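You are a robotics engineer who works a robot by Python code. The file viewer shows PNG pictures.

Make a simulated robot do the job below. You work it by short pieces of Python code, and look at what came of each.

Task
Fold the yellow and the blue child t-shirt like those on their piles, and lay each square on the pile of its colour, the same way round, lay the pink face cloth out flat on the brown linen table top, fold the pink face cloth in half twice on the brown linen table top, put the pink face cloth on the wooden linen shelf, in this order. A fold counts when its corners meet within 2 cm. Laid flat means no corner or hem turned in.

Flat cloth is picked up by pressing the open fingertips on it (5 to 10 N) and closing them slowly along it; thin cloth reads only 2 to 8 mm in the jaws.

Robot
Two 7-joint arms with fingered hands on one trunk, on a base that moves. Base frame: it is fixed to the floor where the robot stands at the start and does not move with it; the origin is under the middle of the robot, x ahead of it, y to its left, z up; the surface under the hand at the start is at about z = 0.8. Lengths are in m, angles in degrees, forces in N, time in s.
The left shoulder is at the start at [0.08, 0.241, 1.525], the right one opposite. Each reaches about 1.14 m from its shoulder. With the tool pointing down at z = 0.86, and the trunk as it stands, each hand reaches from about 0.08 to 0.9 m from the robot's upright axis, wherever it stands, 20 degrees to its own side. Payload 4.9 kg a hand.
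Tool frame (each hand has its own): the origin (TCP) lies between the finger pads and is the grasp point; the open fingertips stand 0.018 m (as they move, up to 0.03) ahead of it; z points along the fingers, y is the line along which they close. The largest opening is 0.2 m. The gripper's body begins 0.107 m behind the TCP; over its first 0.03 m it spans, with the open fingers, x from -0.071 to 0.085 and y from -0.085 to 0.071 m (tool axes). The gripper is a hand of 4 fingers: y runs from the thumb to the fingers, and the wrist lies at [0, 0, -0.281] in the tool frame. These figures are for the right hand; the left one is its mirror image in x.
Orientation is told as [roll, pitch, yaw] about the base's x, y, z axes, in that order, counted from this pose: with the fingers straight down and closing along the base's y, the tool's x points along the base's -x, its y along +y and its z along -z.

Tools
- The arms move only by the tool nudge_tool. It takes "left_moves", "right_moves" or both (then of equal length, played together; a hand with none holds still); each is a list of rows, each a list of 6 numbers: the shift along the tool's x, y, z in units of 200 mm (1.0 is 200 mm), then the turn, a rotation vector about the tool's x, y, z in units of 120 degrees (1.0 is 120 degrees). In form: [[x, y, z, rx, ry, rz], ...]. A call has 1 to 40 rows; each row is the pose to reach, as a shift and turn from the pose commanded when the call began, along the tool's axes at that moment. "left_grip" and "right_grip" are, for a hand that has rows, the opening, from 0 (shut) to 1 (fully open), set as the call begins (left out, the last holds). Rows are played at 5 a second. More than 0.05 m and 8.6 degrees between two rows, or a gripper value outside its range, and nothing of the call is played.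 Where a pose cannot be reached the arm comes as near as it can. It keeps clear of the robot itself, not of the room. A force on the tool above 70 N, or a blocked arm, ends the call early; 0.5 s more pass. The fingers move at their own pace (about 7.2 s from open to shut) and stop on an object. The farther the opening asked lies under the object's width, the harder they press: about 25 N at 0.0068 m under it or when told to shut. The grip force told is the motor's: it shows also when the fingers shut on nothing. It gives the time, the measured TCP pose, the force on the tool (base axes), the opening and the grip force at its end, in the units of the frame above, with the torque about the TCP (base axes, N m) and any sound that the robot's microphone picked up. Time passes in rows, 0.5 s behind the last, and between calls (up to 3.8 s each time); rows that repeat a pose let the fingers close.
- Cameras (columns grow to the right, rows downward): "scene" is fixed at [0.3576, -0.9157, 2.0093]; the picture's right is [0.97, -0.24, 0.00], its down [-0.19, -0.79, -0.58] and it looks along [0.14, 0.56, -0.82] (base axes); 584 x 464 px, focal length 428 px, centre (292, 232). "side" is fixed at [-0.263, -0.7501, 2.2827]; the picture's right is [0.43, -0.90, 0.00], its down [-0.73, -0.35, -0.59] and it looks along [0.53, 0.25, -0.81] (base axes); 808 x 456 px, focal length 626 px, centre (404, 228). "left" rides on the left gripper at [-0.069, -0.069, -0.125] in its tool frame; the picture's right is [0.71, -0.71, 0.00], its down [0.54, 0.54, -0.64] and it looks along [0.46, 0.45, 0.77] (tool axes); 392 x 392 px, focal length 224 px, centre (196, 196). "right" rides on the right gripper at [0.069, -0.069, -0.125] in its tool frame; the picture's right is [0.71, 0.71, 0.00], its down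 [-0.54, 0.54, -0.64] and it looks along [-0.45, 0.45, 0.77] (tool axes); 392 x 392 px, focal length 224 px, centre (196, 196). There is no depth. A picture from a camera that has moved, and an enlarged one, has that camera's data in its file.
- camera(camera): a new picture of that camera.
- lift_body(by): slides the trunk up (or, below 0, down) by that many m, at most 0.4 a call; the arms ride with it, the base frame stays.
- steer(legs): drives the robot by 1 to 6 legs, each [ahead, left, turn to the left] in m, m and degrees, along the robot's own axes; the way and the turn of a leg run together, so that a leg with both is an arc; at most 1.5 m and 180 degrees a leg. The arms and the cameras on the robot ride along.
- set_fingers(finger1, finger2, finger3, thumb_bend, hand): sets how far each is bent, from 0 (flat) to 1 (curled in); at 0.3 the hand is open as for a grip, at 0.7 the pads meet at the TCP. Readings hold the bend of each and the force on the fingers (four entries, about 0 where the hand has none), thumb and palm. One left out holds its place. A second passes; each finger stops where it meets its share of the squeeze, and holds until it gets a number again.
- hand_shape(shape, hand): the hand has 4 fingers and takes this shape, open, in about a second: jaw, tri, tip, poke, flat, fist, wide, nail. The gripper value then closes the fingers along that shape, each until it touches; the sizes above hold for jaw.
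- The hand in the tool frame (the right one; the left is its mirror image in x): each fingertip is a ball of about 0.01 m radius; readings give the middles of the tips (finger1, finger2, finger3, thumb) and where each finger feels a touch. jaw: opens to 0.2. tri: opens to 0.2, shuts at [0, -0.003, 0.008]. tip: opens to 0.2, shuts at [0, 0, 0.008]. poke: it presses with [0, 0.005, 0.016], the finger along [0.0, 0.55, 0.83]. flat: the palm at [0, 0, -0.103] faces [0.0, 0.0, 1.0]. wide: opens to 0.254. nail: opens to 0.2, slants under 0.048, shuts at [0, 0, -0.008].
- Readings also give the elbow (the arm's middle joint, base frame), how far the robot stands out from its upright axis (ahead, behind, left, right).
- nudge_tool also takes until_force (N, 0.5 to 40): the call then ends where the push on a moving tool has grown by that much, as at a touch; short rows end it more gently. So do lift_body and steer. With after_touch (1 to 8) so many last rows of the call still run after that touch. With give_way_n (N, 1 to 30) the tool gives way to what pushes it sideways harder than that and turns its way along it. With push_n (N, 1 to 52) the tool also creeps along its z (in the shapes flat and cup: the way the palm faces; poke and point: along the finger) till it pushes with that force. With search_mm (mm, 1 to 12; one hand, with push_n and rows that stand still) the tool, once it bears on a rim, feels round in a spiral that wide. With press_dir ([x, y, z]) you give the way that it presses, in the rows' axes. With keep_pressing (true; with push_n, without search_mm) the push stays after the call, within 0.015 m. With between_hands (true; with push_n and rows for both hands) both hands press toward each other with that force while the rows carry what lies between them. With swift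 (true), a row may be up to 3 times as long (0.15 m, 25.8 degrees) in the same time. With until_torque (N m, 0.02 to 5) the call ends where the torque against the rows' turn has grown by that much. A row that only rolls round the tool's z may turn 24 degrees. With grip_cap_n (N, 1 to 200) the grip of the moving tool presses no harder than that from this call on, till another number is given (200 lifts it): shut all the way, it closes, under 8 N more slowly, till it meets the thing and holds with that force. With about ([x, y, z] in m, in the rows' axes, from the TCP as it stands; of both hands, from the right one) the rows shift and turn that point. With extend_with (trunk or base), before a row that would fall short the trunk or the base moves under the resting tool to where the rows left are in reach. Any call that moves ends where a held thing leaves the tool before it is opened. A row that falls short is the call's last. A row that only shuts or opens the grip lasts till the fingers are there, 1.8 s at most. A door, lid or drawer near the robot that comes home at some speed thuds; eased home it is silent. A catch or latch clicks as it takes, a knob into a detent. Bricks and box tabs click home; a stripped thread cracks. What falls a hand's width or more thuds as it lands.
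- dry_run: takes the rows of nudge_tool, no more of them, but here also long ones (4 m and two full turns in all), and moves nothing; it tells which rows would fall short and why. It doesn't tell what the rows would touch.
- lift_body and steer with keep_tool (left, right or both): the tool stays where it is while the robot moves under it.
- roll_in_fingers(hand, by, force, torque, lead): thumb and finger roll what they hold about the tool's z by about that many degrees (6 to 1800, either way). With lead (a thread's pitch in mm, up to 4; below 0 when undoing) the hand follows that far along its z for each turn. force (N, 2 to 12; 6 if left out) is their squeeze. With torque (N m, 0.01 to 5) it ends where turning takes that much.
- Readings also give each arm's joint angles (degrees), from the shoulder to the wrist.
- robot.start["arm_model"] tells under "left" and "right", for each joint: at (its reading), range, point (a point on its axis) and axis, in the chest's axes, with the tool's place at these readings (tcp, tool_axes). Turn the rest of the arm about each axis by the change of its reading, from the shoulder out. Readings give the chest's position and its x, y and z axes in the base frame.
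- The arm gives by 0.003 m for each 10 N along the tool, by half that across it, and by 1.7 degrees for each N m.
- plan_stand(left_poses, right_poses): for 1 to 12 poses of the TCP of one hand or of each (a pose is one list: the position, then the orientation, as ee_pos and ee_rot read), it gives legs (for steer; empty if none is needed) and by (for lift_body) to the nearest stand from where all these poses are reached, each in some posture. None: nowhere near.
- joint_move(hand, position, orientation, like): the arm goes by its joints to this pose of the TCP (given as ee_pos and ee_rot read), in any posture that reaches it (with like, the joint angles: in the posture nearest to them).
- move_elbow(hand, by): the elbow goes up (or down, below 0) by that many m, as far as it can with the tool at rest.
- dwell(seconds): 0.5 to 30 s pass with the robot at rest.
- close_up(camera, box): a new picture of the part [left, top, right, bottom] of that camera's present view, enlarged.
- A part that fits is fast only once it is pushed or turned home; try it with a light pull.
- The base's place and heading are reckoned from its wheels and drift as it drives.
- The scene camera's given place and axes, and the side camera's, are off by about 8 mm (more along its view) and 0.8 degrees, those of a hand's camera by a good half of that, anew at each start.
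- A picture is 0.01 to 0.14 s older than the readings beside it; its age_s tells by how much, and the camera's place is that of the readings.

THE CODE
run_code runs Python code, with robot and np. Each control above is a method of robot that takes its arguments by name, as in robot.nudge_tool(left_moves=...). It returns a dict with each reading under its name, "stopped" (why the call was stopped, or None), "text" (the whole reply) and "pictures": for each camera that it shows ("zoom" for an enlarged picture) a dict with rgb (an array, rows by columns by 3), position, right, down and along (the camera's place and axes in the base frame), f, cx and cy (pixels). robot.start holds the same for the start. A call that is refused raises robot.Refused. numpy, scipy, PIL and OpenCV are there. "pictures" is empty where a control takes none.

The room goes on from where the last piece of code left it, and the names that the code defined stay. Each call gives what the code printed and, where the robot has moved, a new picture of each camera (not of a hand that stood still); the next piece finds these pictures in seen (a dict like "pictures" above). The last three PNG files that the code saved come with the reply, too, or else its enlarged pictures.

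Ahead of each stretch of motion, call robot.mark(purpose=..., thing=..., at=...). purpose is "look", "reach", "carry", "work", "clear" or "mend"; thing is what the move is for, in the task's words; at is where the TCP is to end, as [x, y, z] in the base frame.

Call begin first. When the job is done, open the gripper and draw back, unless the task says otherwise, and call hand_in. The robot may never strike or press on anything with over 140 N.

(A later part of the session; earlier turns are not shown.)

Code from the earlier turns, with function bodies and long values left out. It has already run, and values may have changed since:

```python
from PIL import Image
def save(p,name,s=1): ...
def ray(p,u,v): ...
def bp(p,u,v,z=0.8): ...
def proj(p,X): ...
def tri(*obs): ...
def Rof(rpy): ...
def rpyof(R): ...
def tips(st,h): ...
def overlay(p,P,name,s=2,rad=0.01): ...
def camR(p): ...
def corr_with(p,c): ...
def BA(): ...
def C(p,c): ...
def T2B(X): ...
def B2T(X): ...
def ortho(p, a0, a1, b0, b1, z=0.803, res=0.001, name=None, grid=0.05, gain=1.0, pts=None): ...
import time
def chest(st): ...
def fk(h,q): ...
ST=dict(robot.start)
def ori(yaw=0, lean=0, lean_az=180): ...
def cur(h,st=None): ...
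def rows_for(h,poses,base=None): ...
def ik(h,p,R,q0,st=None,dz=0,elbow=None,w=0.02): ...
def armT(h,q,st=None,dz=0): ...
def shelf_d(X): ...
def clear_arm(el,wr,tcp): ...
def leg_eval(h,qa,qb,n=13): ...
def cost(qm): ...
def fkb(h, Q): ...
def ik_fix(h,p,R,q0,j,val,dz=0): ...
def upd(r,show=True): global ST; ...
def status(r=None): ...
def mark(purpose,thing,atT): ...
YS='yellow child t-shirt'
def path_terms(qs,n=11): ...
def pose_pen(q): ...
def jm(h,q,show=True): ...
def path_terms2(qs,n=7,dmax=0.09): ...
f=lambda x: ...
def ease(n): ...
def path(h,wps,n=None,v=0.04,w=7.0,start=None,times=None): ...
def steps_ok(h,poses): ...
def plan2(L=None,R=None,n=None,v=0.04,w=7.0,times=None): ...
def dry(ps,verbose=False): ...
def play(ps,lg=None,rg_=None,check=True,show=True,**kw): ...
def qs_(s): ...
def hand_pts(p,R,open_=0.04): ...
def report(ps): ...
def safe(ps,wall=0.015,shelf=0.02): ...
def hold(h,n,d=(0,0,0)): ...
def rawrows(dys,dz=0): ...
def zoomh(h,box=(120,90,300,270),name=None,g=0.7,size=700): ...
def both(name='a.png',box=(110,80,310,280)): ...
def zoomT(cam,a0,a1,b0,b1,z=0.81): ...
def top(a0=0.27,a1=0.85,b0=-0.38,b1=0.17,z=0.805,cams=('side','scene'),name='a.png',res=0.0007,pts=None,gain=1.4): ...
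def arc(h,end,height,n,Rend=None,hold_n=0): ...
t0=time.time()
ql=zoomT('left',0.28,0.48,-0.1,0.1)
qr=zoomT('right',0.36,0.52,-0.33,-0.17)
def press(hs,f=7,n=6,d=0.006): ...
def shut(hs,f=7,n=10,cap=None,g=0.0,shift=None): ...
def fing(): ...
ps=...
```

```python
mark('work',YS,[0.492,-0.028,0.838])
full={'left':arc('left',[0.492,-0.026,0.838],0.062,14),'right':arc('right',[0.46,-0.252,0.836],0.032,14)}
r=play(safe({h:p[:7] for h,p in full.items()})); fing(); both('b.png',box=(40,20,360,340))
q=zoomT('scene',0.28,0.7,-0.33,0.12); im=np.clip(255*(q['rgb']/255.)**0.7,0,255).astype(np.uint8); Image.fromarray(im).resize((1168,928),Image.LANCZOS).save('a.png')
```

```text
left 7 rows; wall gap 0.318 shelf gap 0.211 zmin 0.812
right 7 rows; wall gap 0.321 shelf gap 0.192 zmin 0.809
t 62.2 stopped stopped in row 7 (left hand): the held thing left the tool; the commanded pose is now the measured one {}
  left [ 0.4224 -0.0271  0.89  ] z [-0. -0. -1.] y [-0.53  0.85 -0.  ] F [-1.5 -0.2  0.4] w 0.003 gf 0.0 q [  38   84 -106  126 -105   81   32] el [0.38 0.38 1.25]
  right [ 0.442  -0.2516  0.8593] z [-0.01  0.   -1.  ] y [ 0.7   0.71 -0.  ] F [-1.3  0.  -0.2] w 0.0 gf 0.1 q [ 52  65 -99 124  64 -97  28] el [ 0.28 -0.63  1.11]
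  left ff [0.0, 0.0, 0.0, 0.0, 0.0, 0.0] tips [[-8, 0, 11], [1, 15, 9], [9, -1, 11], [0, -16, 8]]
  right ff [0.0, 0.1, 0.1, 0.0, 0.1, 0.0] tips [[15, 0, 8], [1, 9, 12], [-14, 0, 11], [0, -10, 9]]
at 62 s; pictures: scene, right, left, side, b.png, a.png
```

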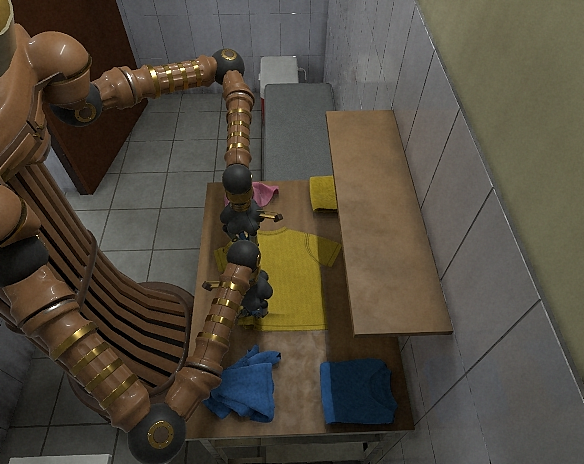

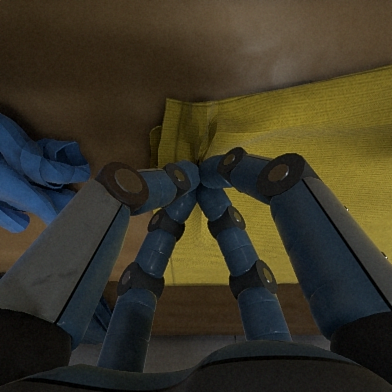

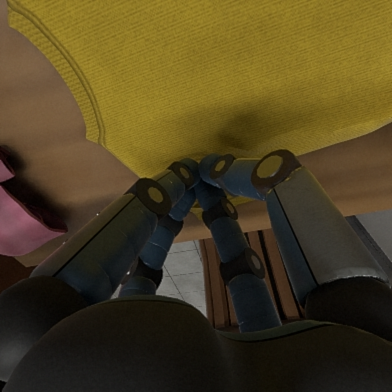

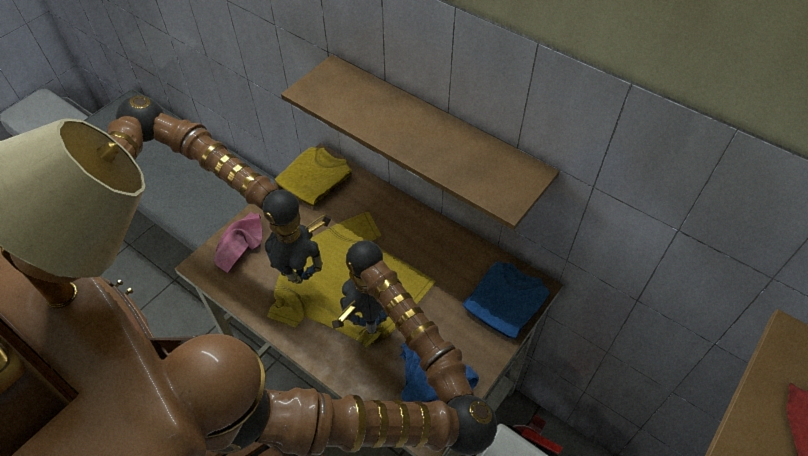

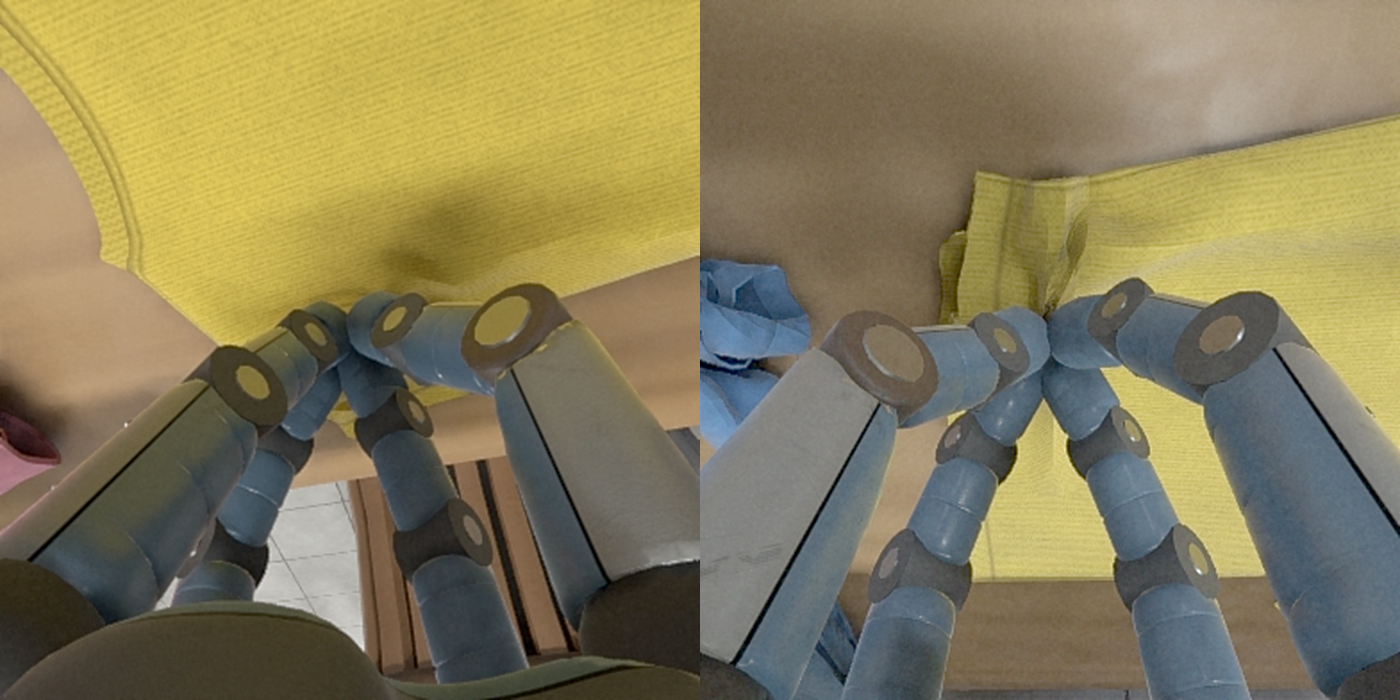

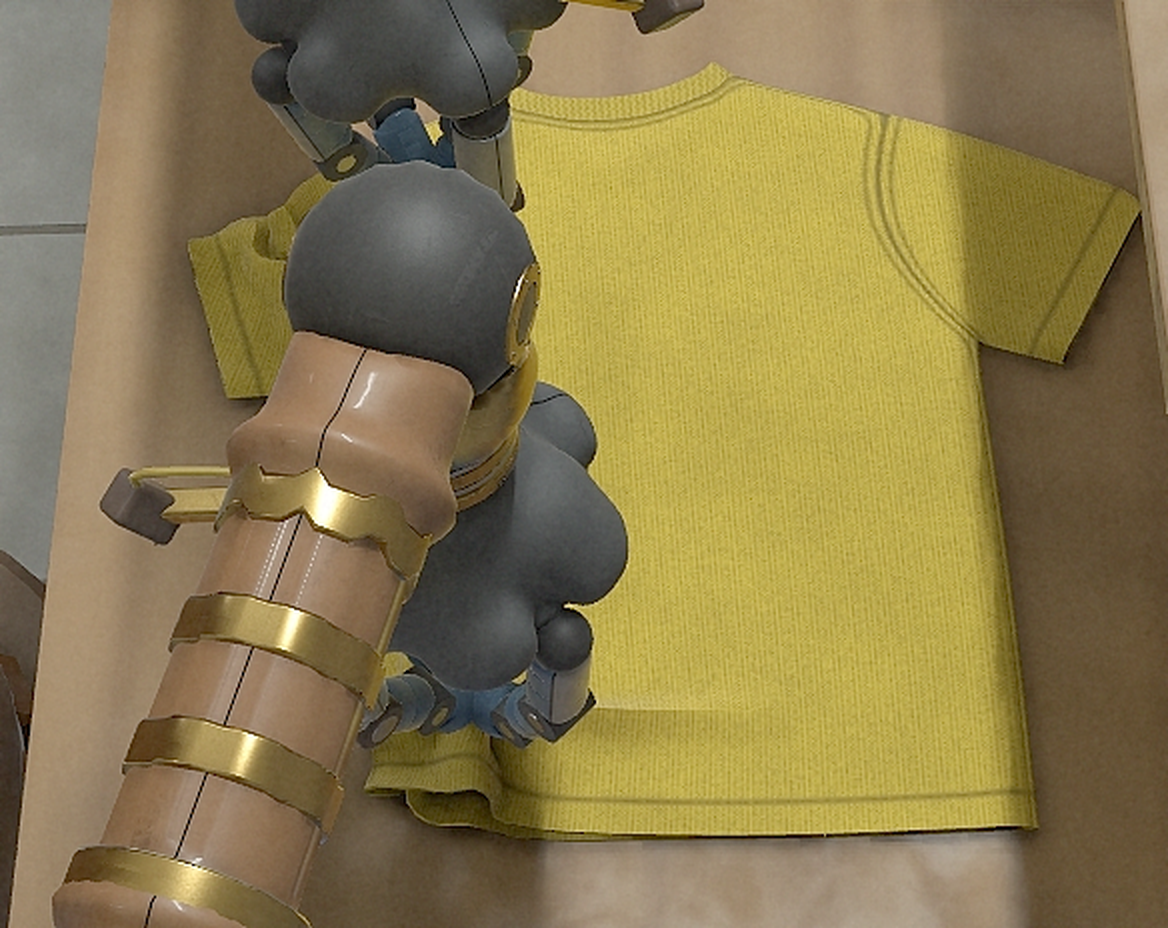

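```python
mark('mend',YS,[0.345,-0.025,0.82])
ps=safe(plan2(L=[([0.36,-0.027,0.875],ori(32))],R=[([0.43,-0.245,0.87],ori(-45))],n=6))
r=play(ps,lg=0.42,rg_=0.36,grip_cap_n=200); fing()
ql=zoomT('left',0.27,0.48,-0.12,0.1); qr=zoomT('right',0.36,0.52,-0.33,-0.15)
Image.fromarray(np.hstack([ortho(ql,0.26,0.48,-0.12,0.1,z=0.805,res=0.0003,gain=1.3),ortho(qr,0.33,0.55,-0.35,-0.13,z=0.805,res=0.0003,gain=1.8)])).save('a.png')
```

```text
left 6 rows; wall gap 0.325 shelf gap 0.217 zmin 0.857
right 6 rows; wall gap 0.322 shelf gap 0.193 zmin 0.842
t 63.8 stopped None {}
  left [ 0.3602 -0.0269  0.8749] z [ 0. -0. -1.] y [-0.53  0.85 -0.  ] F [ 0.2  0.1 -0.4] w 0.0841 gf 0.3 q [  38   82 -109  133 -110   82   40] el [0.37 0.38 1.23]
  right [ 0.4293 -0.2444  0.8702] z [ 0.  0. -1.] y [0.7  0.71 0.  ] F [-0.3  0.  -0.1] w 0.0722 gf 0.1 q [ 52  65 -99 127  64 -98  30] el [ 0.28 -0.63  1.11]
  left ff [0.1, 0.1, 0.0, 0.0, 0.0, 0.0] tips [[-51, 0, 8], [0, 52, 8], [52, 0, 8], [0, -52, 8]]
  right ff [0.1, 0.0, 0.1, 0.1, 0.0, 0.0] tips [[46, 0, 8], [0, 45, 8], [-44, -1, 8], [0, -46, 8]]
at 64 s; pictures: scene, right, left, side, a.png
```

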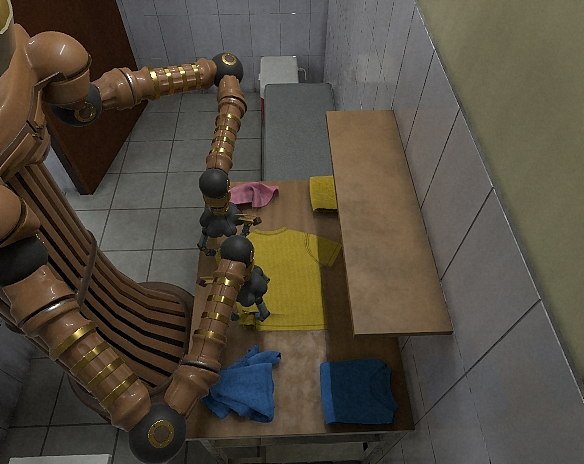

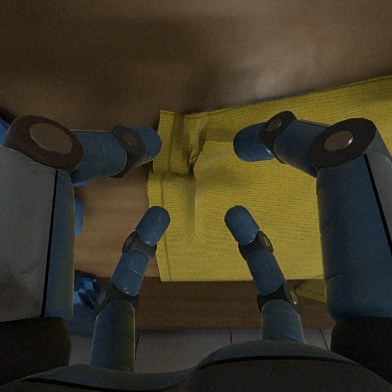

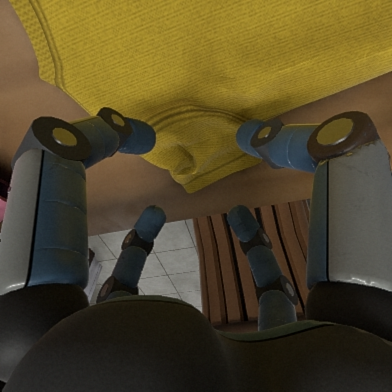

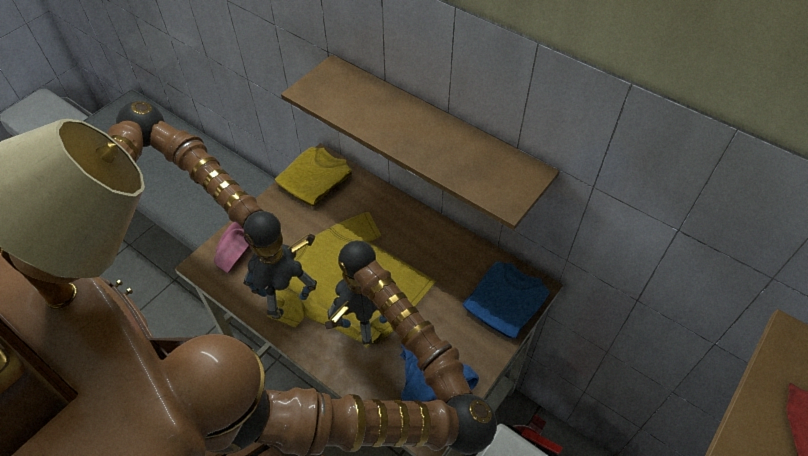

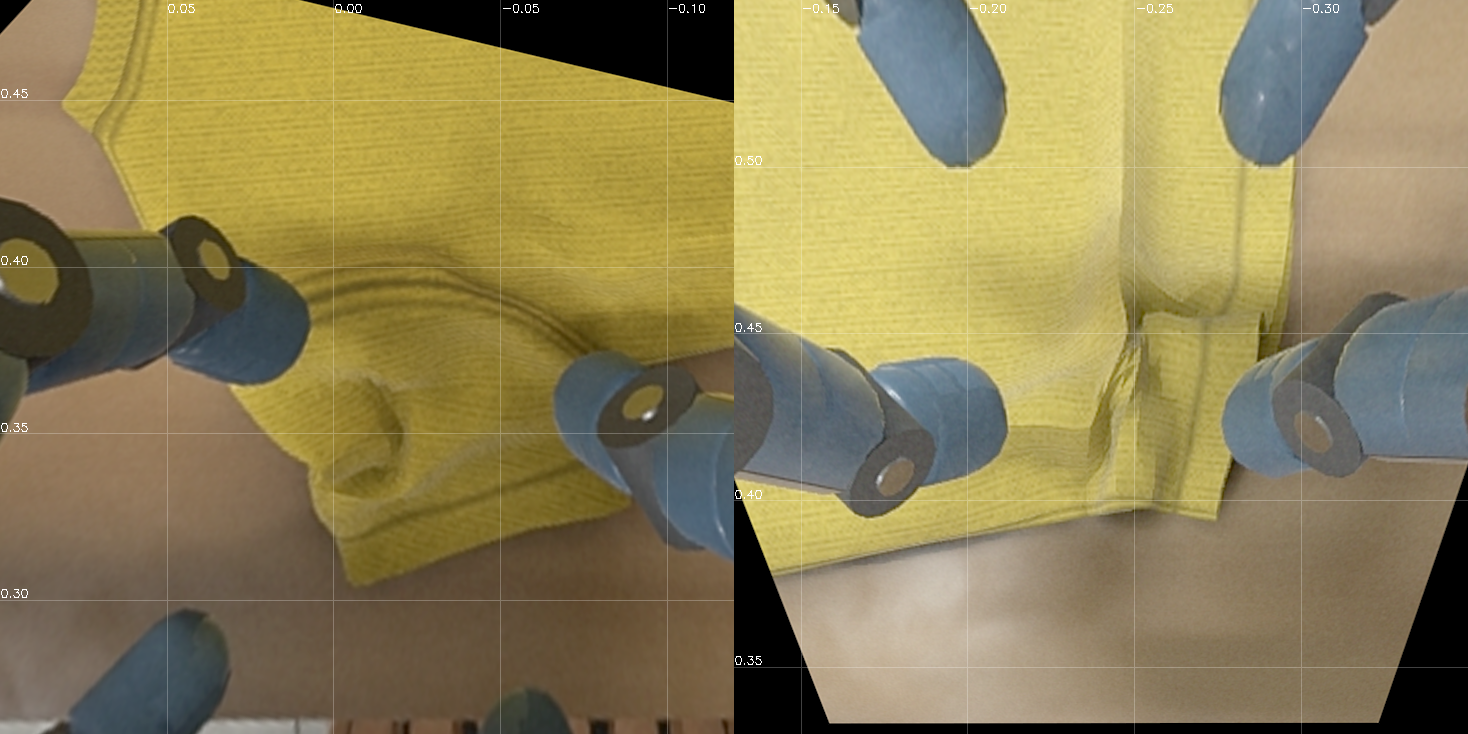

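```python
mark('reach',YS,[0.354,-0.028,0.82])
r=play(safe(plan2(L=[([0.355,-0.028,0.86],ori(70)),([0.354,-0.028,0.828],ori(77))],v=0.03)),show=False)
r=press(['left']); im0=zoomh('left',(70,60,330,320))[0]
r=shut(['left'],f=7,n=16,cap=7); fing()
Image.fromarray(np.hstack([im0,zoomh('left',(110,80,290,260))[0]])).save('a.png')
q=zoomT('side',0.3,0.42,-0.09,0.03,z=0.82); im=np.clip(255*(q['rgb']/255.)**0.6,0,255).astype(np.uint8); Image.fromarray(im).save('b.png')
```

```text
left 8 rows; wall gap 0.387 shelf gap 0.268 zmin 0.810
t 67.6 stopped None {}
  left [ 0.3539 -0.0283  0.8199] z [-0. -0. -1.] y [-0.98  0.22  0.  ] F [-0.5  0.9  7.6] w 0.0845 gf 0.0 q [  41   72 -112  130 -118   86   82] el [0.35 0.38 1.15]
  right [ 0.4294 -0.2445  0.87  ] z [ 0.  0. -1.] y [0.7  0.71 0.  ] F [-0.2  0.1 -0.1] w 0.0722 gf 0.1 q [ 52  65 -99 127  64 -98  30] el [ 0.28 -0.63  1.11]
t 74.1 stopped None {}
  left [ 0.3533 -0.0281  0.821 ] z [-0.01  0.   -1.  ] y [-0.97  0.22  0.01] F [-1.8 -0.6  7.2] w 0.0083 gf 6.9 q [  40   72 -112  130 -118   86   82] el [0.35 0.38 1.15]
  right [ 0.4294 -0.2445  0.8701] z [ 0.  0. -1.] y [0.7  0.71 0.  ] F [-0.3  0.  -0.1] w 0.0722 gf 0.0 q [ 52  65 -99 127  64 -98  30] el [ 0.28 -0.63  1.11]
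  left ff [0.1, 0.1, 0.0, 0.1, 0.0, 0.1] tips [[-17, 0, 9], [0, 13, 10], [15, 0, 9], [0, -15, 8]]
  right ff [0.1, 0.1, 0.0, 0.0, 0.1, 0.0] tips [[46, 0, 8], [0, 45, 8], [-44, -1, 8], [0, -46, 8]]
at 74 s; pictures: scene, left, side, a.png, b.png
```

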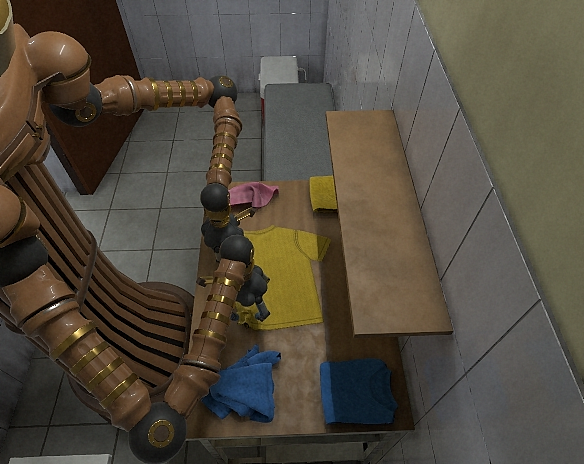

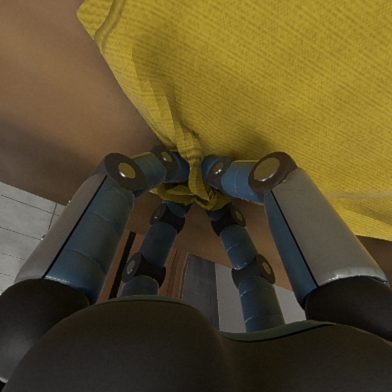

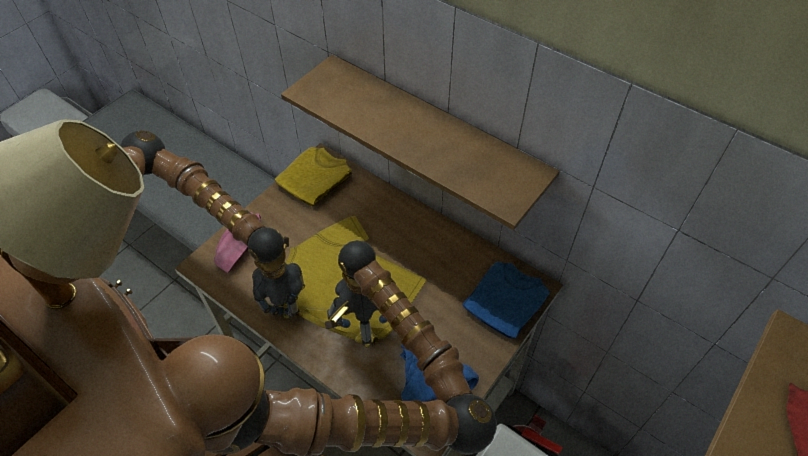

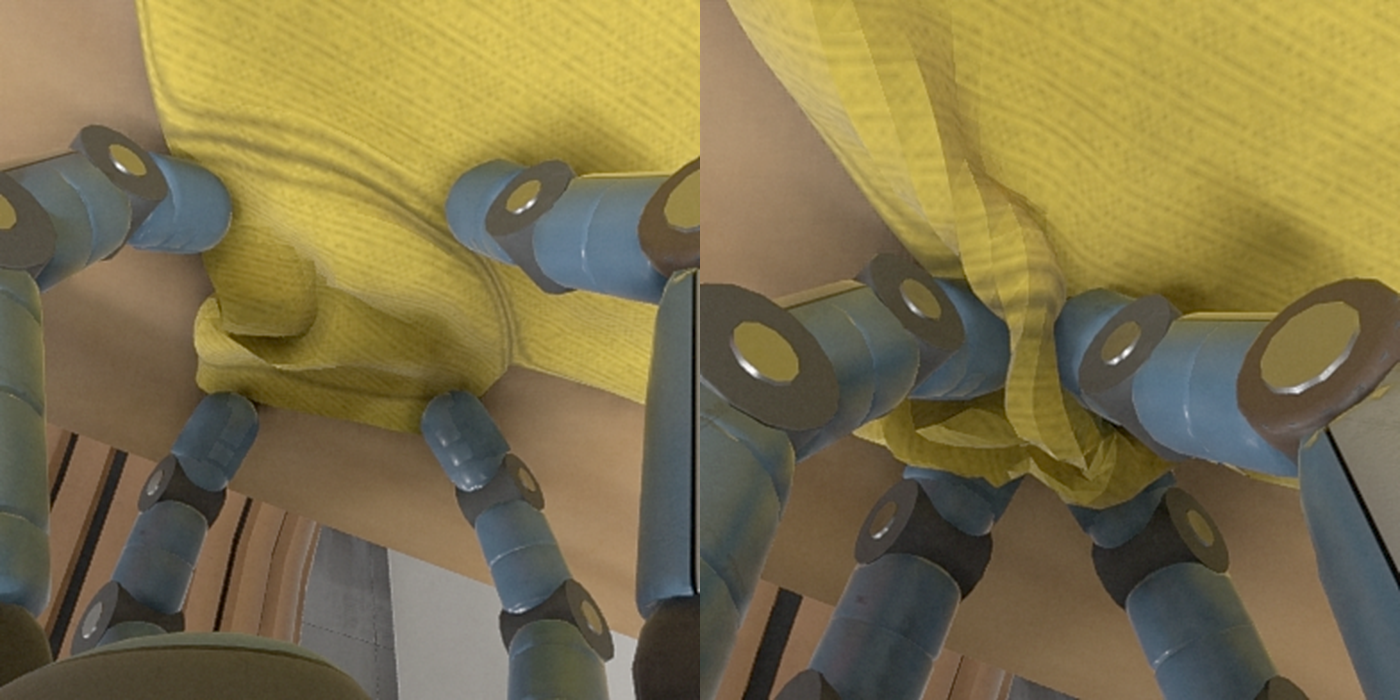

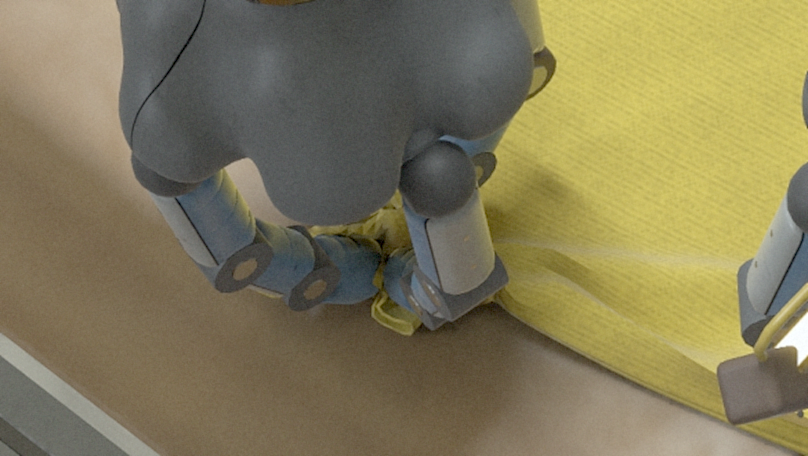

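```python
mark('work',YS,[0.354,-0.028,0.845])
p,R=cur('left')
r=play({'left':[(p+[0,0,d],R) for d in (0.003,0.006,0.01,0.014,0.018,0.022,0.024,0.024,0.024)]},check=False); fing()
Image.fromarray(zoomh('left',(90,60,310,280))[0]).save('a.png')
q=zoomT('side',0.3,0.42,-0.09,0.03,z=0.82); im=np.clip(255*(q['rgb']/255.)**0.6,0,255).astype(np.uint8); Image.fromarray(im).save('b.png')
```

```text
t 76.0 stopped None {}
  left [ 0.3526 -0.0274  0.8421] z [-0.01  0.   -1.  ] y [-0.97  0.22  0.01] F [-3.6  0.9 -3.3] w 0.0082 gf 6.9 q [  40   73 -110  132 -116   87   82] el [0.35 0.39 1.16]
  right [ 0.4296 -0.2444  0.8701] z [ 0.  0. -1.] y [0.7  0.71 0.  ] F [-0.2  0.1 -0.2] w 0.0722 gf 0.0 q [ 52  65 -99 127  64 -98  30] el [ 0.28 -0.63  1.11]
  left ff [0.0, 0.0, 0.0, 0.0, 0.1, 0.1] tips [[-16, 0, 8], [0, 13, 10], [14, 1, 8], [0, -15, 8]]
  right ff [0.0, 0.1, 0.0, 0.0, 0.1, 0.0] tips [[46, 0, 8], [0, 45, 8], [-44, -1, 8], [0, -46, 8]]
at 76 s; pictures: scene, left, side, a.png, b.png
```

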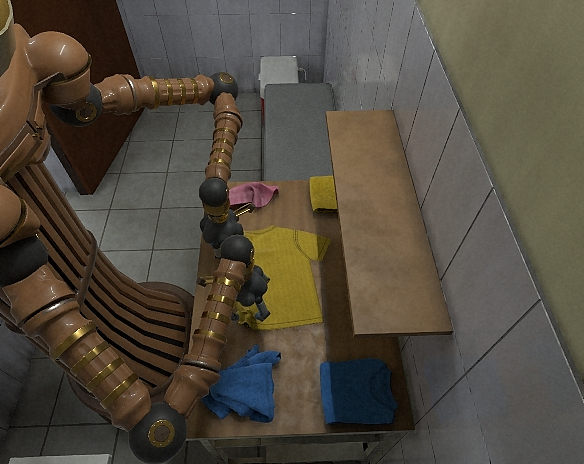

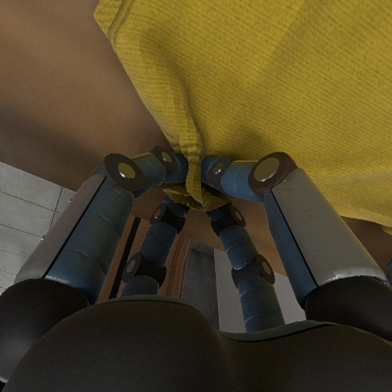

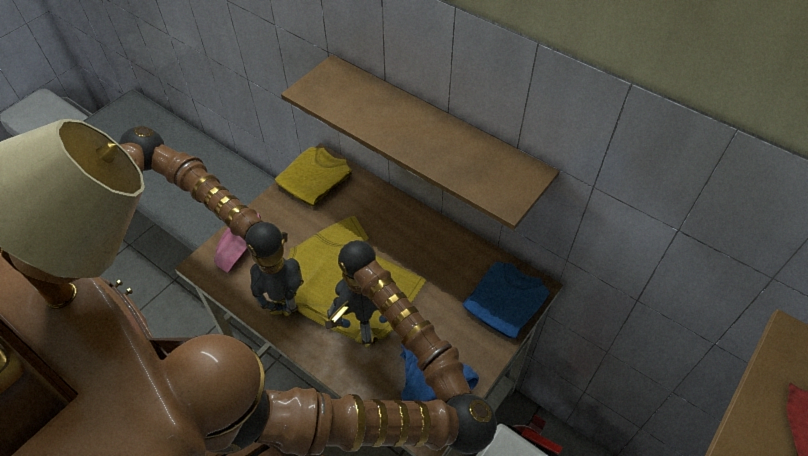

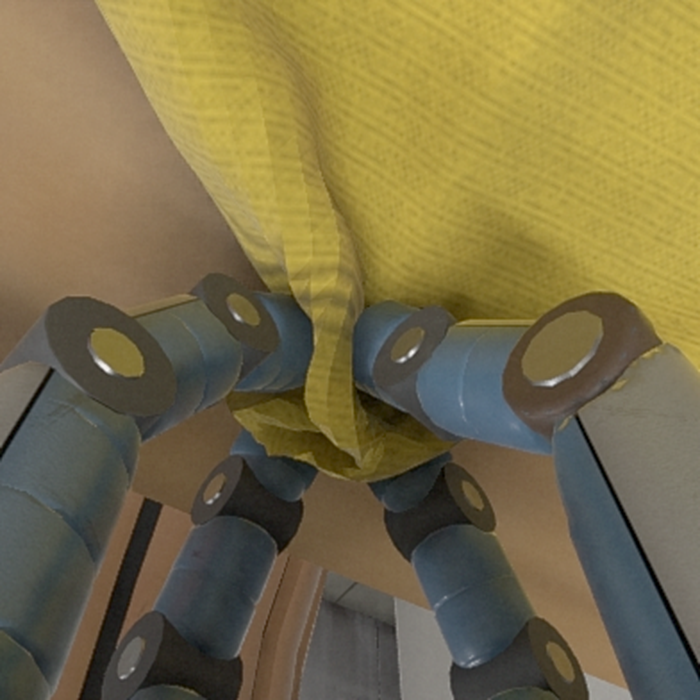

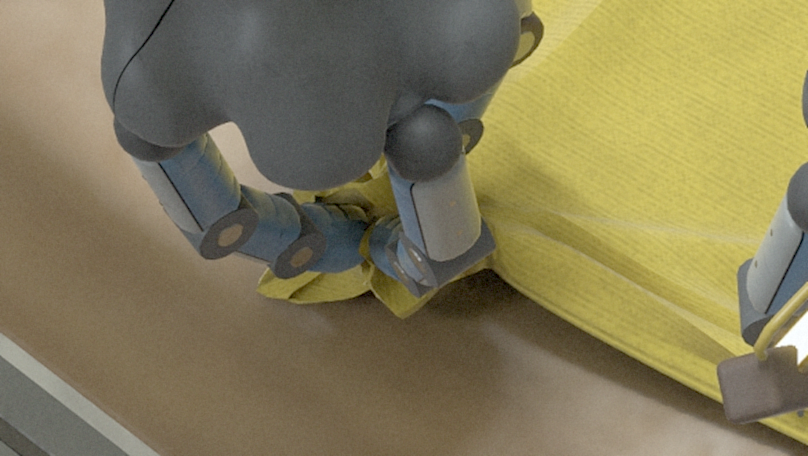

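```python
qs=top(a0=0.25,a1=0.8)
print(steps_ok, cur('left')[0])
```

```text
<function steps_ok at 0x7fdf224ae5c0> [ 0.35262327 -0.02737594  0.8421    ]
at 76 s; pictures: a.png
```

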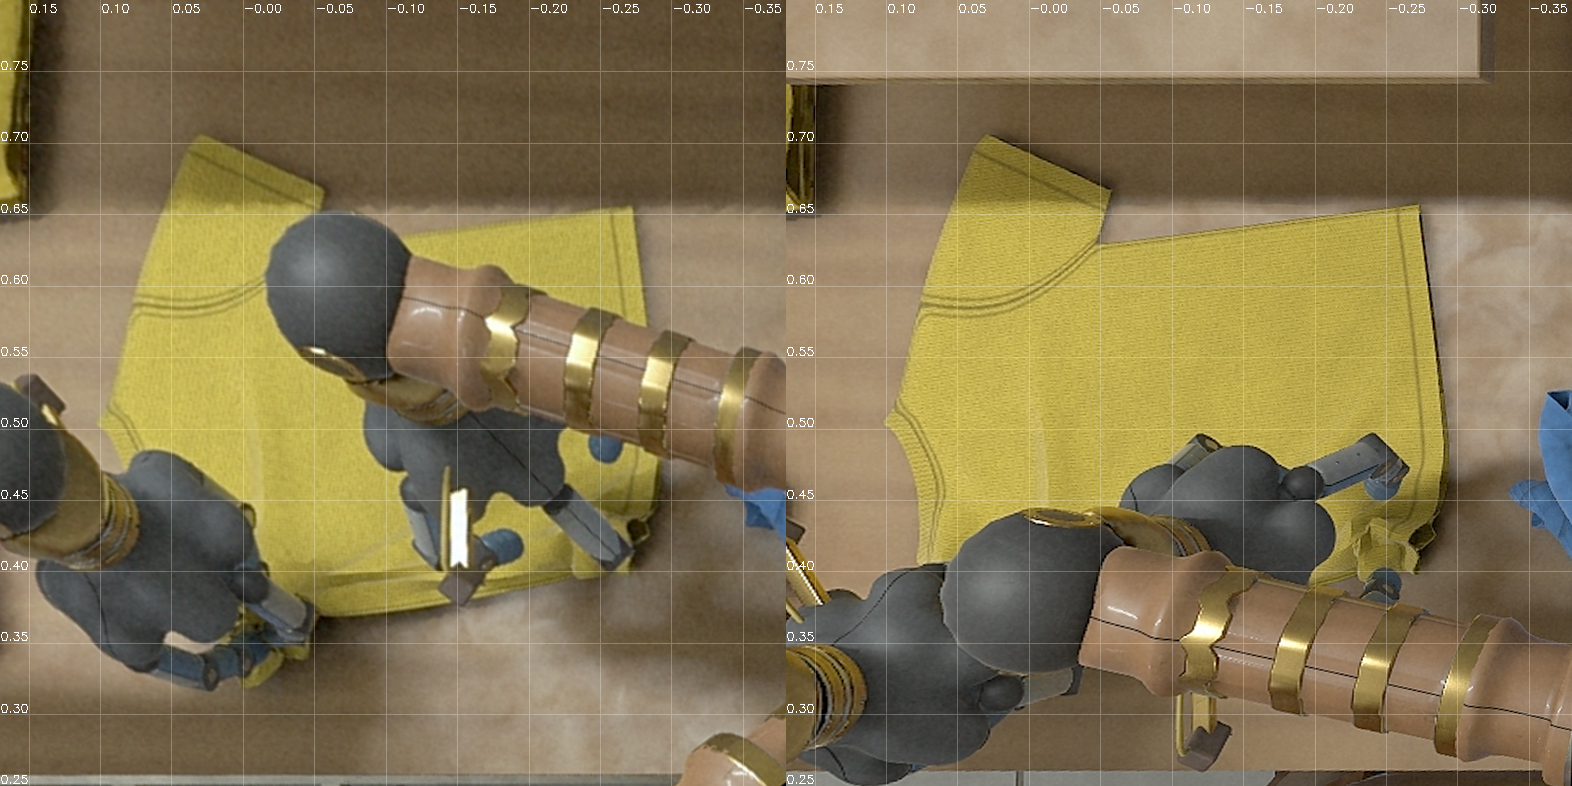

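```python
qr=zoomT('right',0.34,0.52,-0.33,-0.12)
im=np.clip(255*(qr['rgb']/255.)**0.55,0,255).astype(np.uint8)
qc=zoomT('scene',0.36,0.5,-0.31,-0.17); im2=np.clip(255*(qc['rgb']/255.)**0.6,0,255).astype(np.uint8)
Image.fromarray(np.hstack([ortho(qr,0.33,0.55,-0.35,-0.13,z=0.805,res=0.0003,gain=1.8),np.array(Image.fromarray(im2).resize((923,734),Image.LANCZOS))])).save('a.png')
```

```text
at 76 s; pictures: a.png
```

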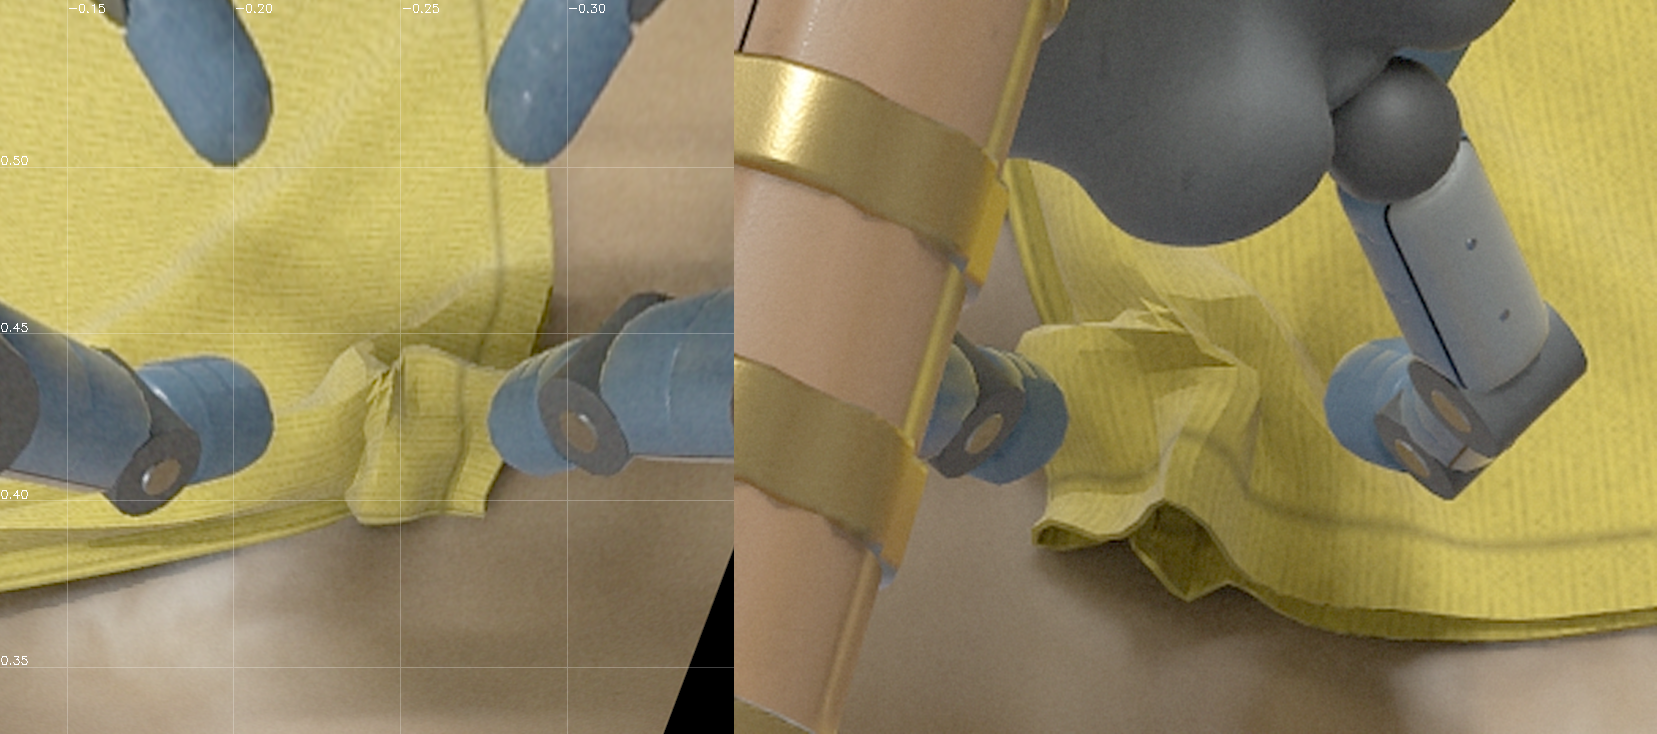

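```python
def tcp_for(h,R,tipT,k):
    return np.array(tipT,float)-R@np.array(ST[h+'_fingertips'][k])
def slide(hs,ds,f=5,v=0.012):
    """press with f and shift each hand by ds (table frame), pressing straight down"""
    n=int(np.ceil(max(np.linalg.norm(d) for d in ds)/v))+2; a={}
    for h,d in zip(hs,ds):
        R=cur(h)[1]; a[h+'_moves']=[[float(x) for x in np.r_[R.T@np.array(d,float)*s/0.2,0,0,0]] for s in ease(n)]
    return upd(robot.nudge_tool(**a,push_n=f,press_dir=[float(x) for x in cur(hs[0])[1].T@[0,0,-1.]]))
Rr=ori(-45,18,225)
mark('mend',YS,tcp_for('right',Rr,[0.358,-0.307,0.812],3))
ps=safe(plan2(R=[(tcp_for('right',Rr,[0.403,-0.268,0.835],3),Rr),(tcp_for('right',Rr,[0.403,-0.268,0.8145],3),Rr)],v=0.02))
r=play(ps)
R=cur('right')[1]
r=upd(robot.nudge_tool(right_moves=[[0]*6]*4,push_n=5,press_dir=[float(x) for x in R.T@[0,0,-1.]]))
r=slide(['right'],[[-0.045,-0.04,0]],f=5)
qr=zoomT('right',0.3,0.5,-0.35,-0.12); ortho(qr,0.3,0.52,-0.36,-0.14,z=0.805,res=0.0003,gain=1.8,name='b.png'); qs=top(a0=0.25,a1=0.8)
```

```text
right 5 rows; wall gap 0.332 shelf gap 0.218 zmin 0.804
t 77.4 stopped None {}
  left [ 0.3528 -0.0274  0.842 ] z [-0.01  0.   -1.  ] y [-0.97  0.22  0.01] F [-3.2  0.5 -3.3] w 0.0082 gf 6.8 q [  40   73 -110  132 -116   87   82] el [0.35 0.39 1.16]
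  right [ 0.4314 -0.2398  0.8366] z [ 0.22  0.21 -0.95] y [0.68 0.67 0.3 ] F [-2.3 -0.3  1.4] w 0.0722 gf 0.1 q [  66   59 -108  133   48  -83   25] el [ 0.19 -0.67  1.06]
t 78.6 stopped None {}
  left [ 0.3525 -0.0275  0.842 ] z [-0.01  0.   -1.  ] y [-0.97  0.22  0.01] F [-3.   0.6 -3.2] w 0.0082 gf 6.6 q [  40   73 -110  132 -116   87   82] el [0.35 0.39 1.16]
  right [ 0.4318 -0.2396  0.8344] z [ 0.22  0.21 -0.95] y [0.68 0.67 0.3 ] F [-1.7 -1.   2.2] w 0.0722 gf 0.1 q [  66   59 -109  133   48  -83   24] el [ 0.19 -0.67  1.06]
t 80.7 stopped None {'right_touch': [None, None, None, [0.0011, -0.046, 0.0191]]}
  left [ 0.3525 -0.0275  0.842 ] z [-0.01  0.   -1.  ] y [-0.97  0.22  0.01] F [-3.   0.6 -3.2] w 0.0082 gf 7.7 q [  40   73 -110  132 -116   87   82] el [0.35 0.39 1.16]
  right [ 0.3867 -0.2798  0.8318] z [ 0.22  0.21 -0.95] y [0.68 0.67 0.3 ] F [0.4 3.1 4.5] w 0.0718 gf 0.1 q [  76   61 -115  139   46  -81   23] el [ 0.13 -0.71  1.08]
at 81 s; pictures: scene, right, side, b.png, a.png
```

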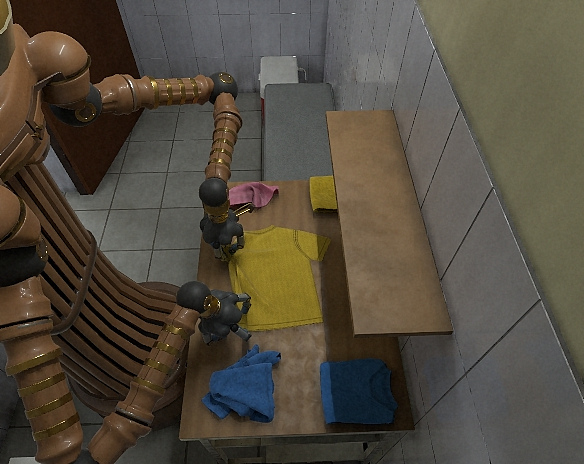

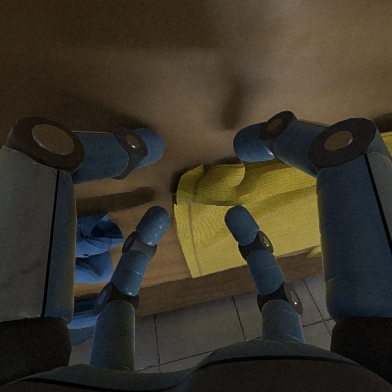

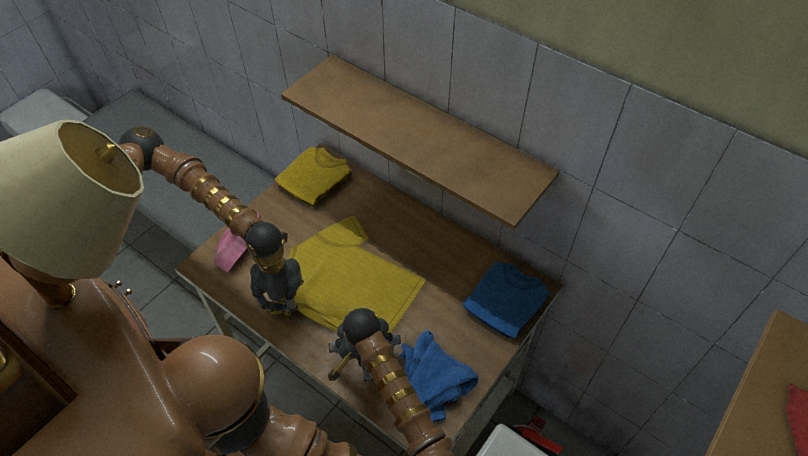

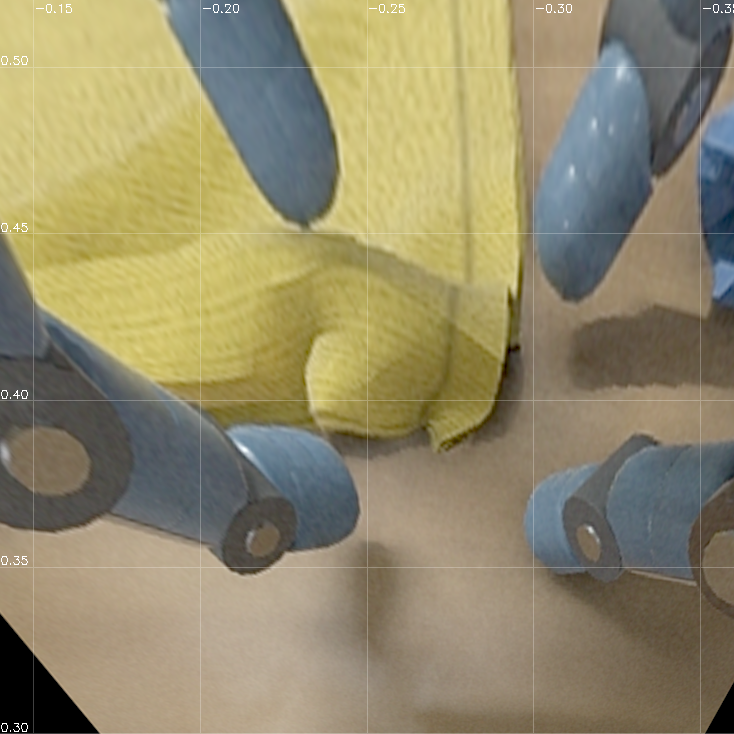

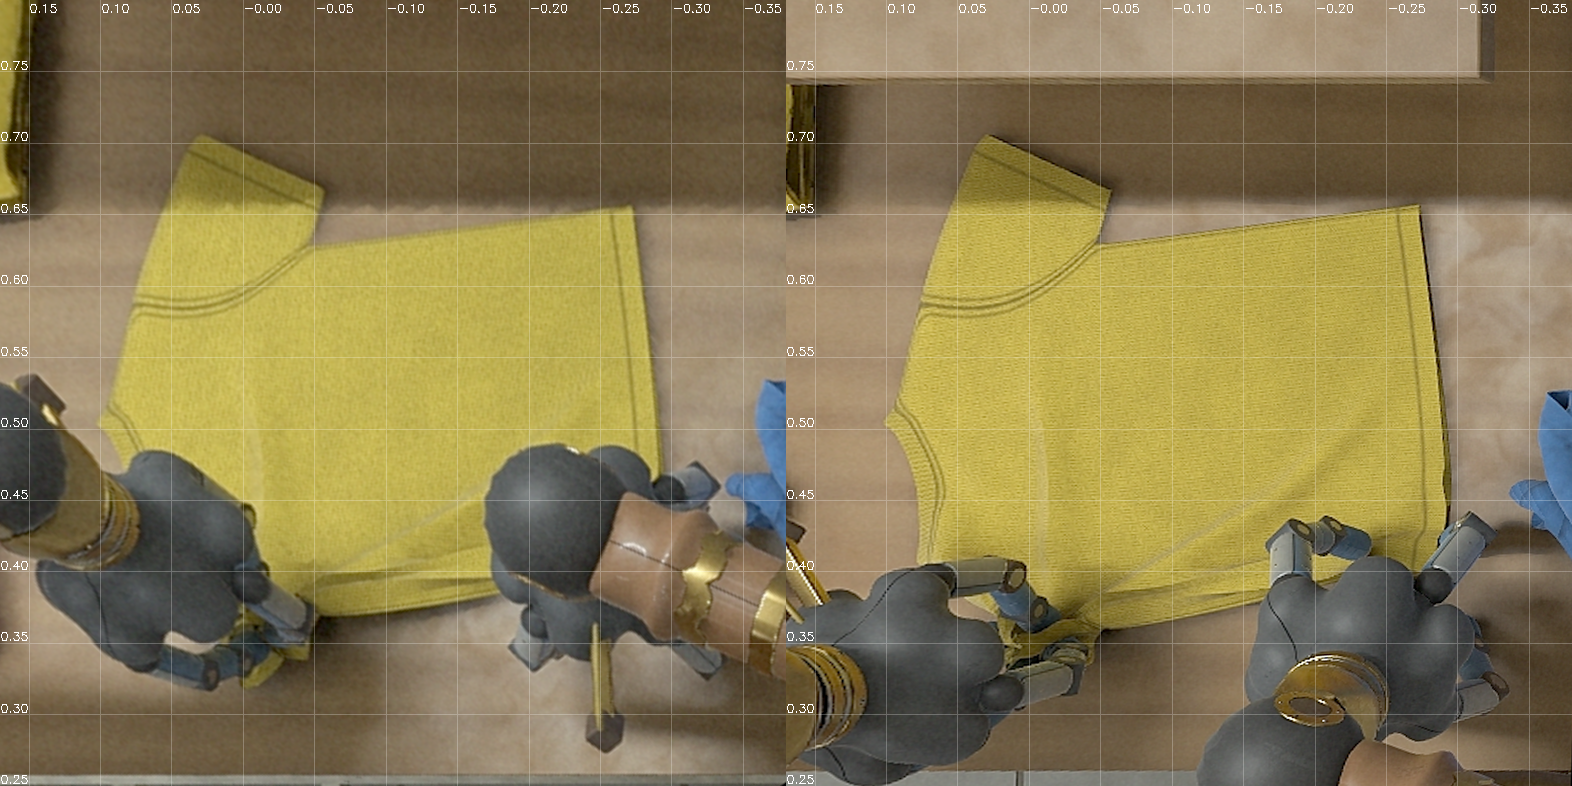

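```python
mark('mend',YS,[0.425,-0.245,0.82])
r=play(safe(plan2(R=[([0.39,-0.275,0.87],ori(-55,10,225)),([0.42,-0.245,0.895],ori(-88))])),show=False)
r=upd(robot.hand_shape(shape='tip',hand='right'),False)
Rr=ori(-90,4,90)
ps=safe(plan2(R=[([0.426,-0.247,0.87],Rr),([0.426,-0.247,0.828],Rr)],n=15,times=[0.75,1]))
r=play(ps,rg_=0.25); fing()
qr=zoomT('right',0.35,0.5,-0.32,-0.17); im=np.clip(255*(qr['rgb']/255.)**0.55,0,255).astype(np.uint8); Image.fromarray(im).resize((784,784),Image.LANCZOS).save('a.png')
```

```text
right 9 rows; wall gap 0.378 shelf gap 0.212 zmin 0.814
right 15 rows; wall gap 0.372 shelf gap 0.207 zmin 0.810
t 87.4 stopped None {}
  left [ 0.3526 -0.0273  0.842 ] z [-0.01  0.   -1.  ] y [-0.97  0.22  0.01] F [-3.1  0.7 -3.3] w 0.0082 gf 7.3 q [  40   73 -110  132 -116   87   82] el [0.35 0.39 1.16]
  right [ 0.4259 -0.2472  0.8272] z [ 0.   -0.07 -1.  ] y [1. 0. 0.] F [-2.5 -1.   2.3] w 0.0479 gf 0.0 q [  49   68 -106  124   62  -94   78] el [ 0.3  -0.62  1.13]
  left ff [0.0, 0.0, 0.0, 0.0, 0.1, 0.0] tips [[-16, 0, 8], [0, 13, 10], [14, 1, 8], [0, -15, 8]]
  right ff [0.1, 0.0, 0.0, 0.0, 0.0, 0.1] tips [[144, 0, -11], [0, 33, 8], [-145, 0, -14], [0, -34, 8]]
at 87 s; pictures: scene, right, side, a.png
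```

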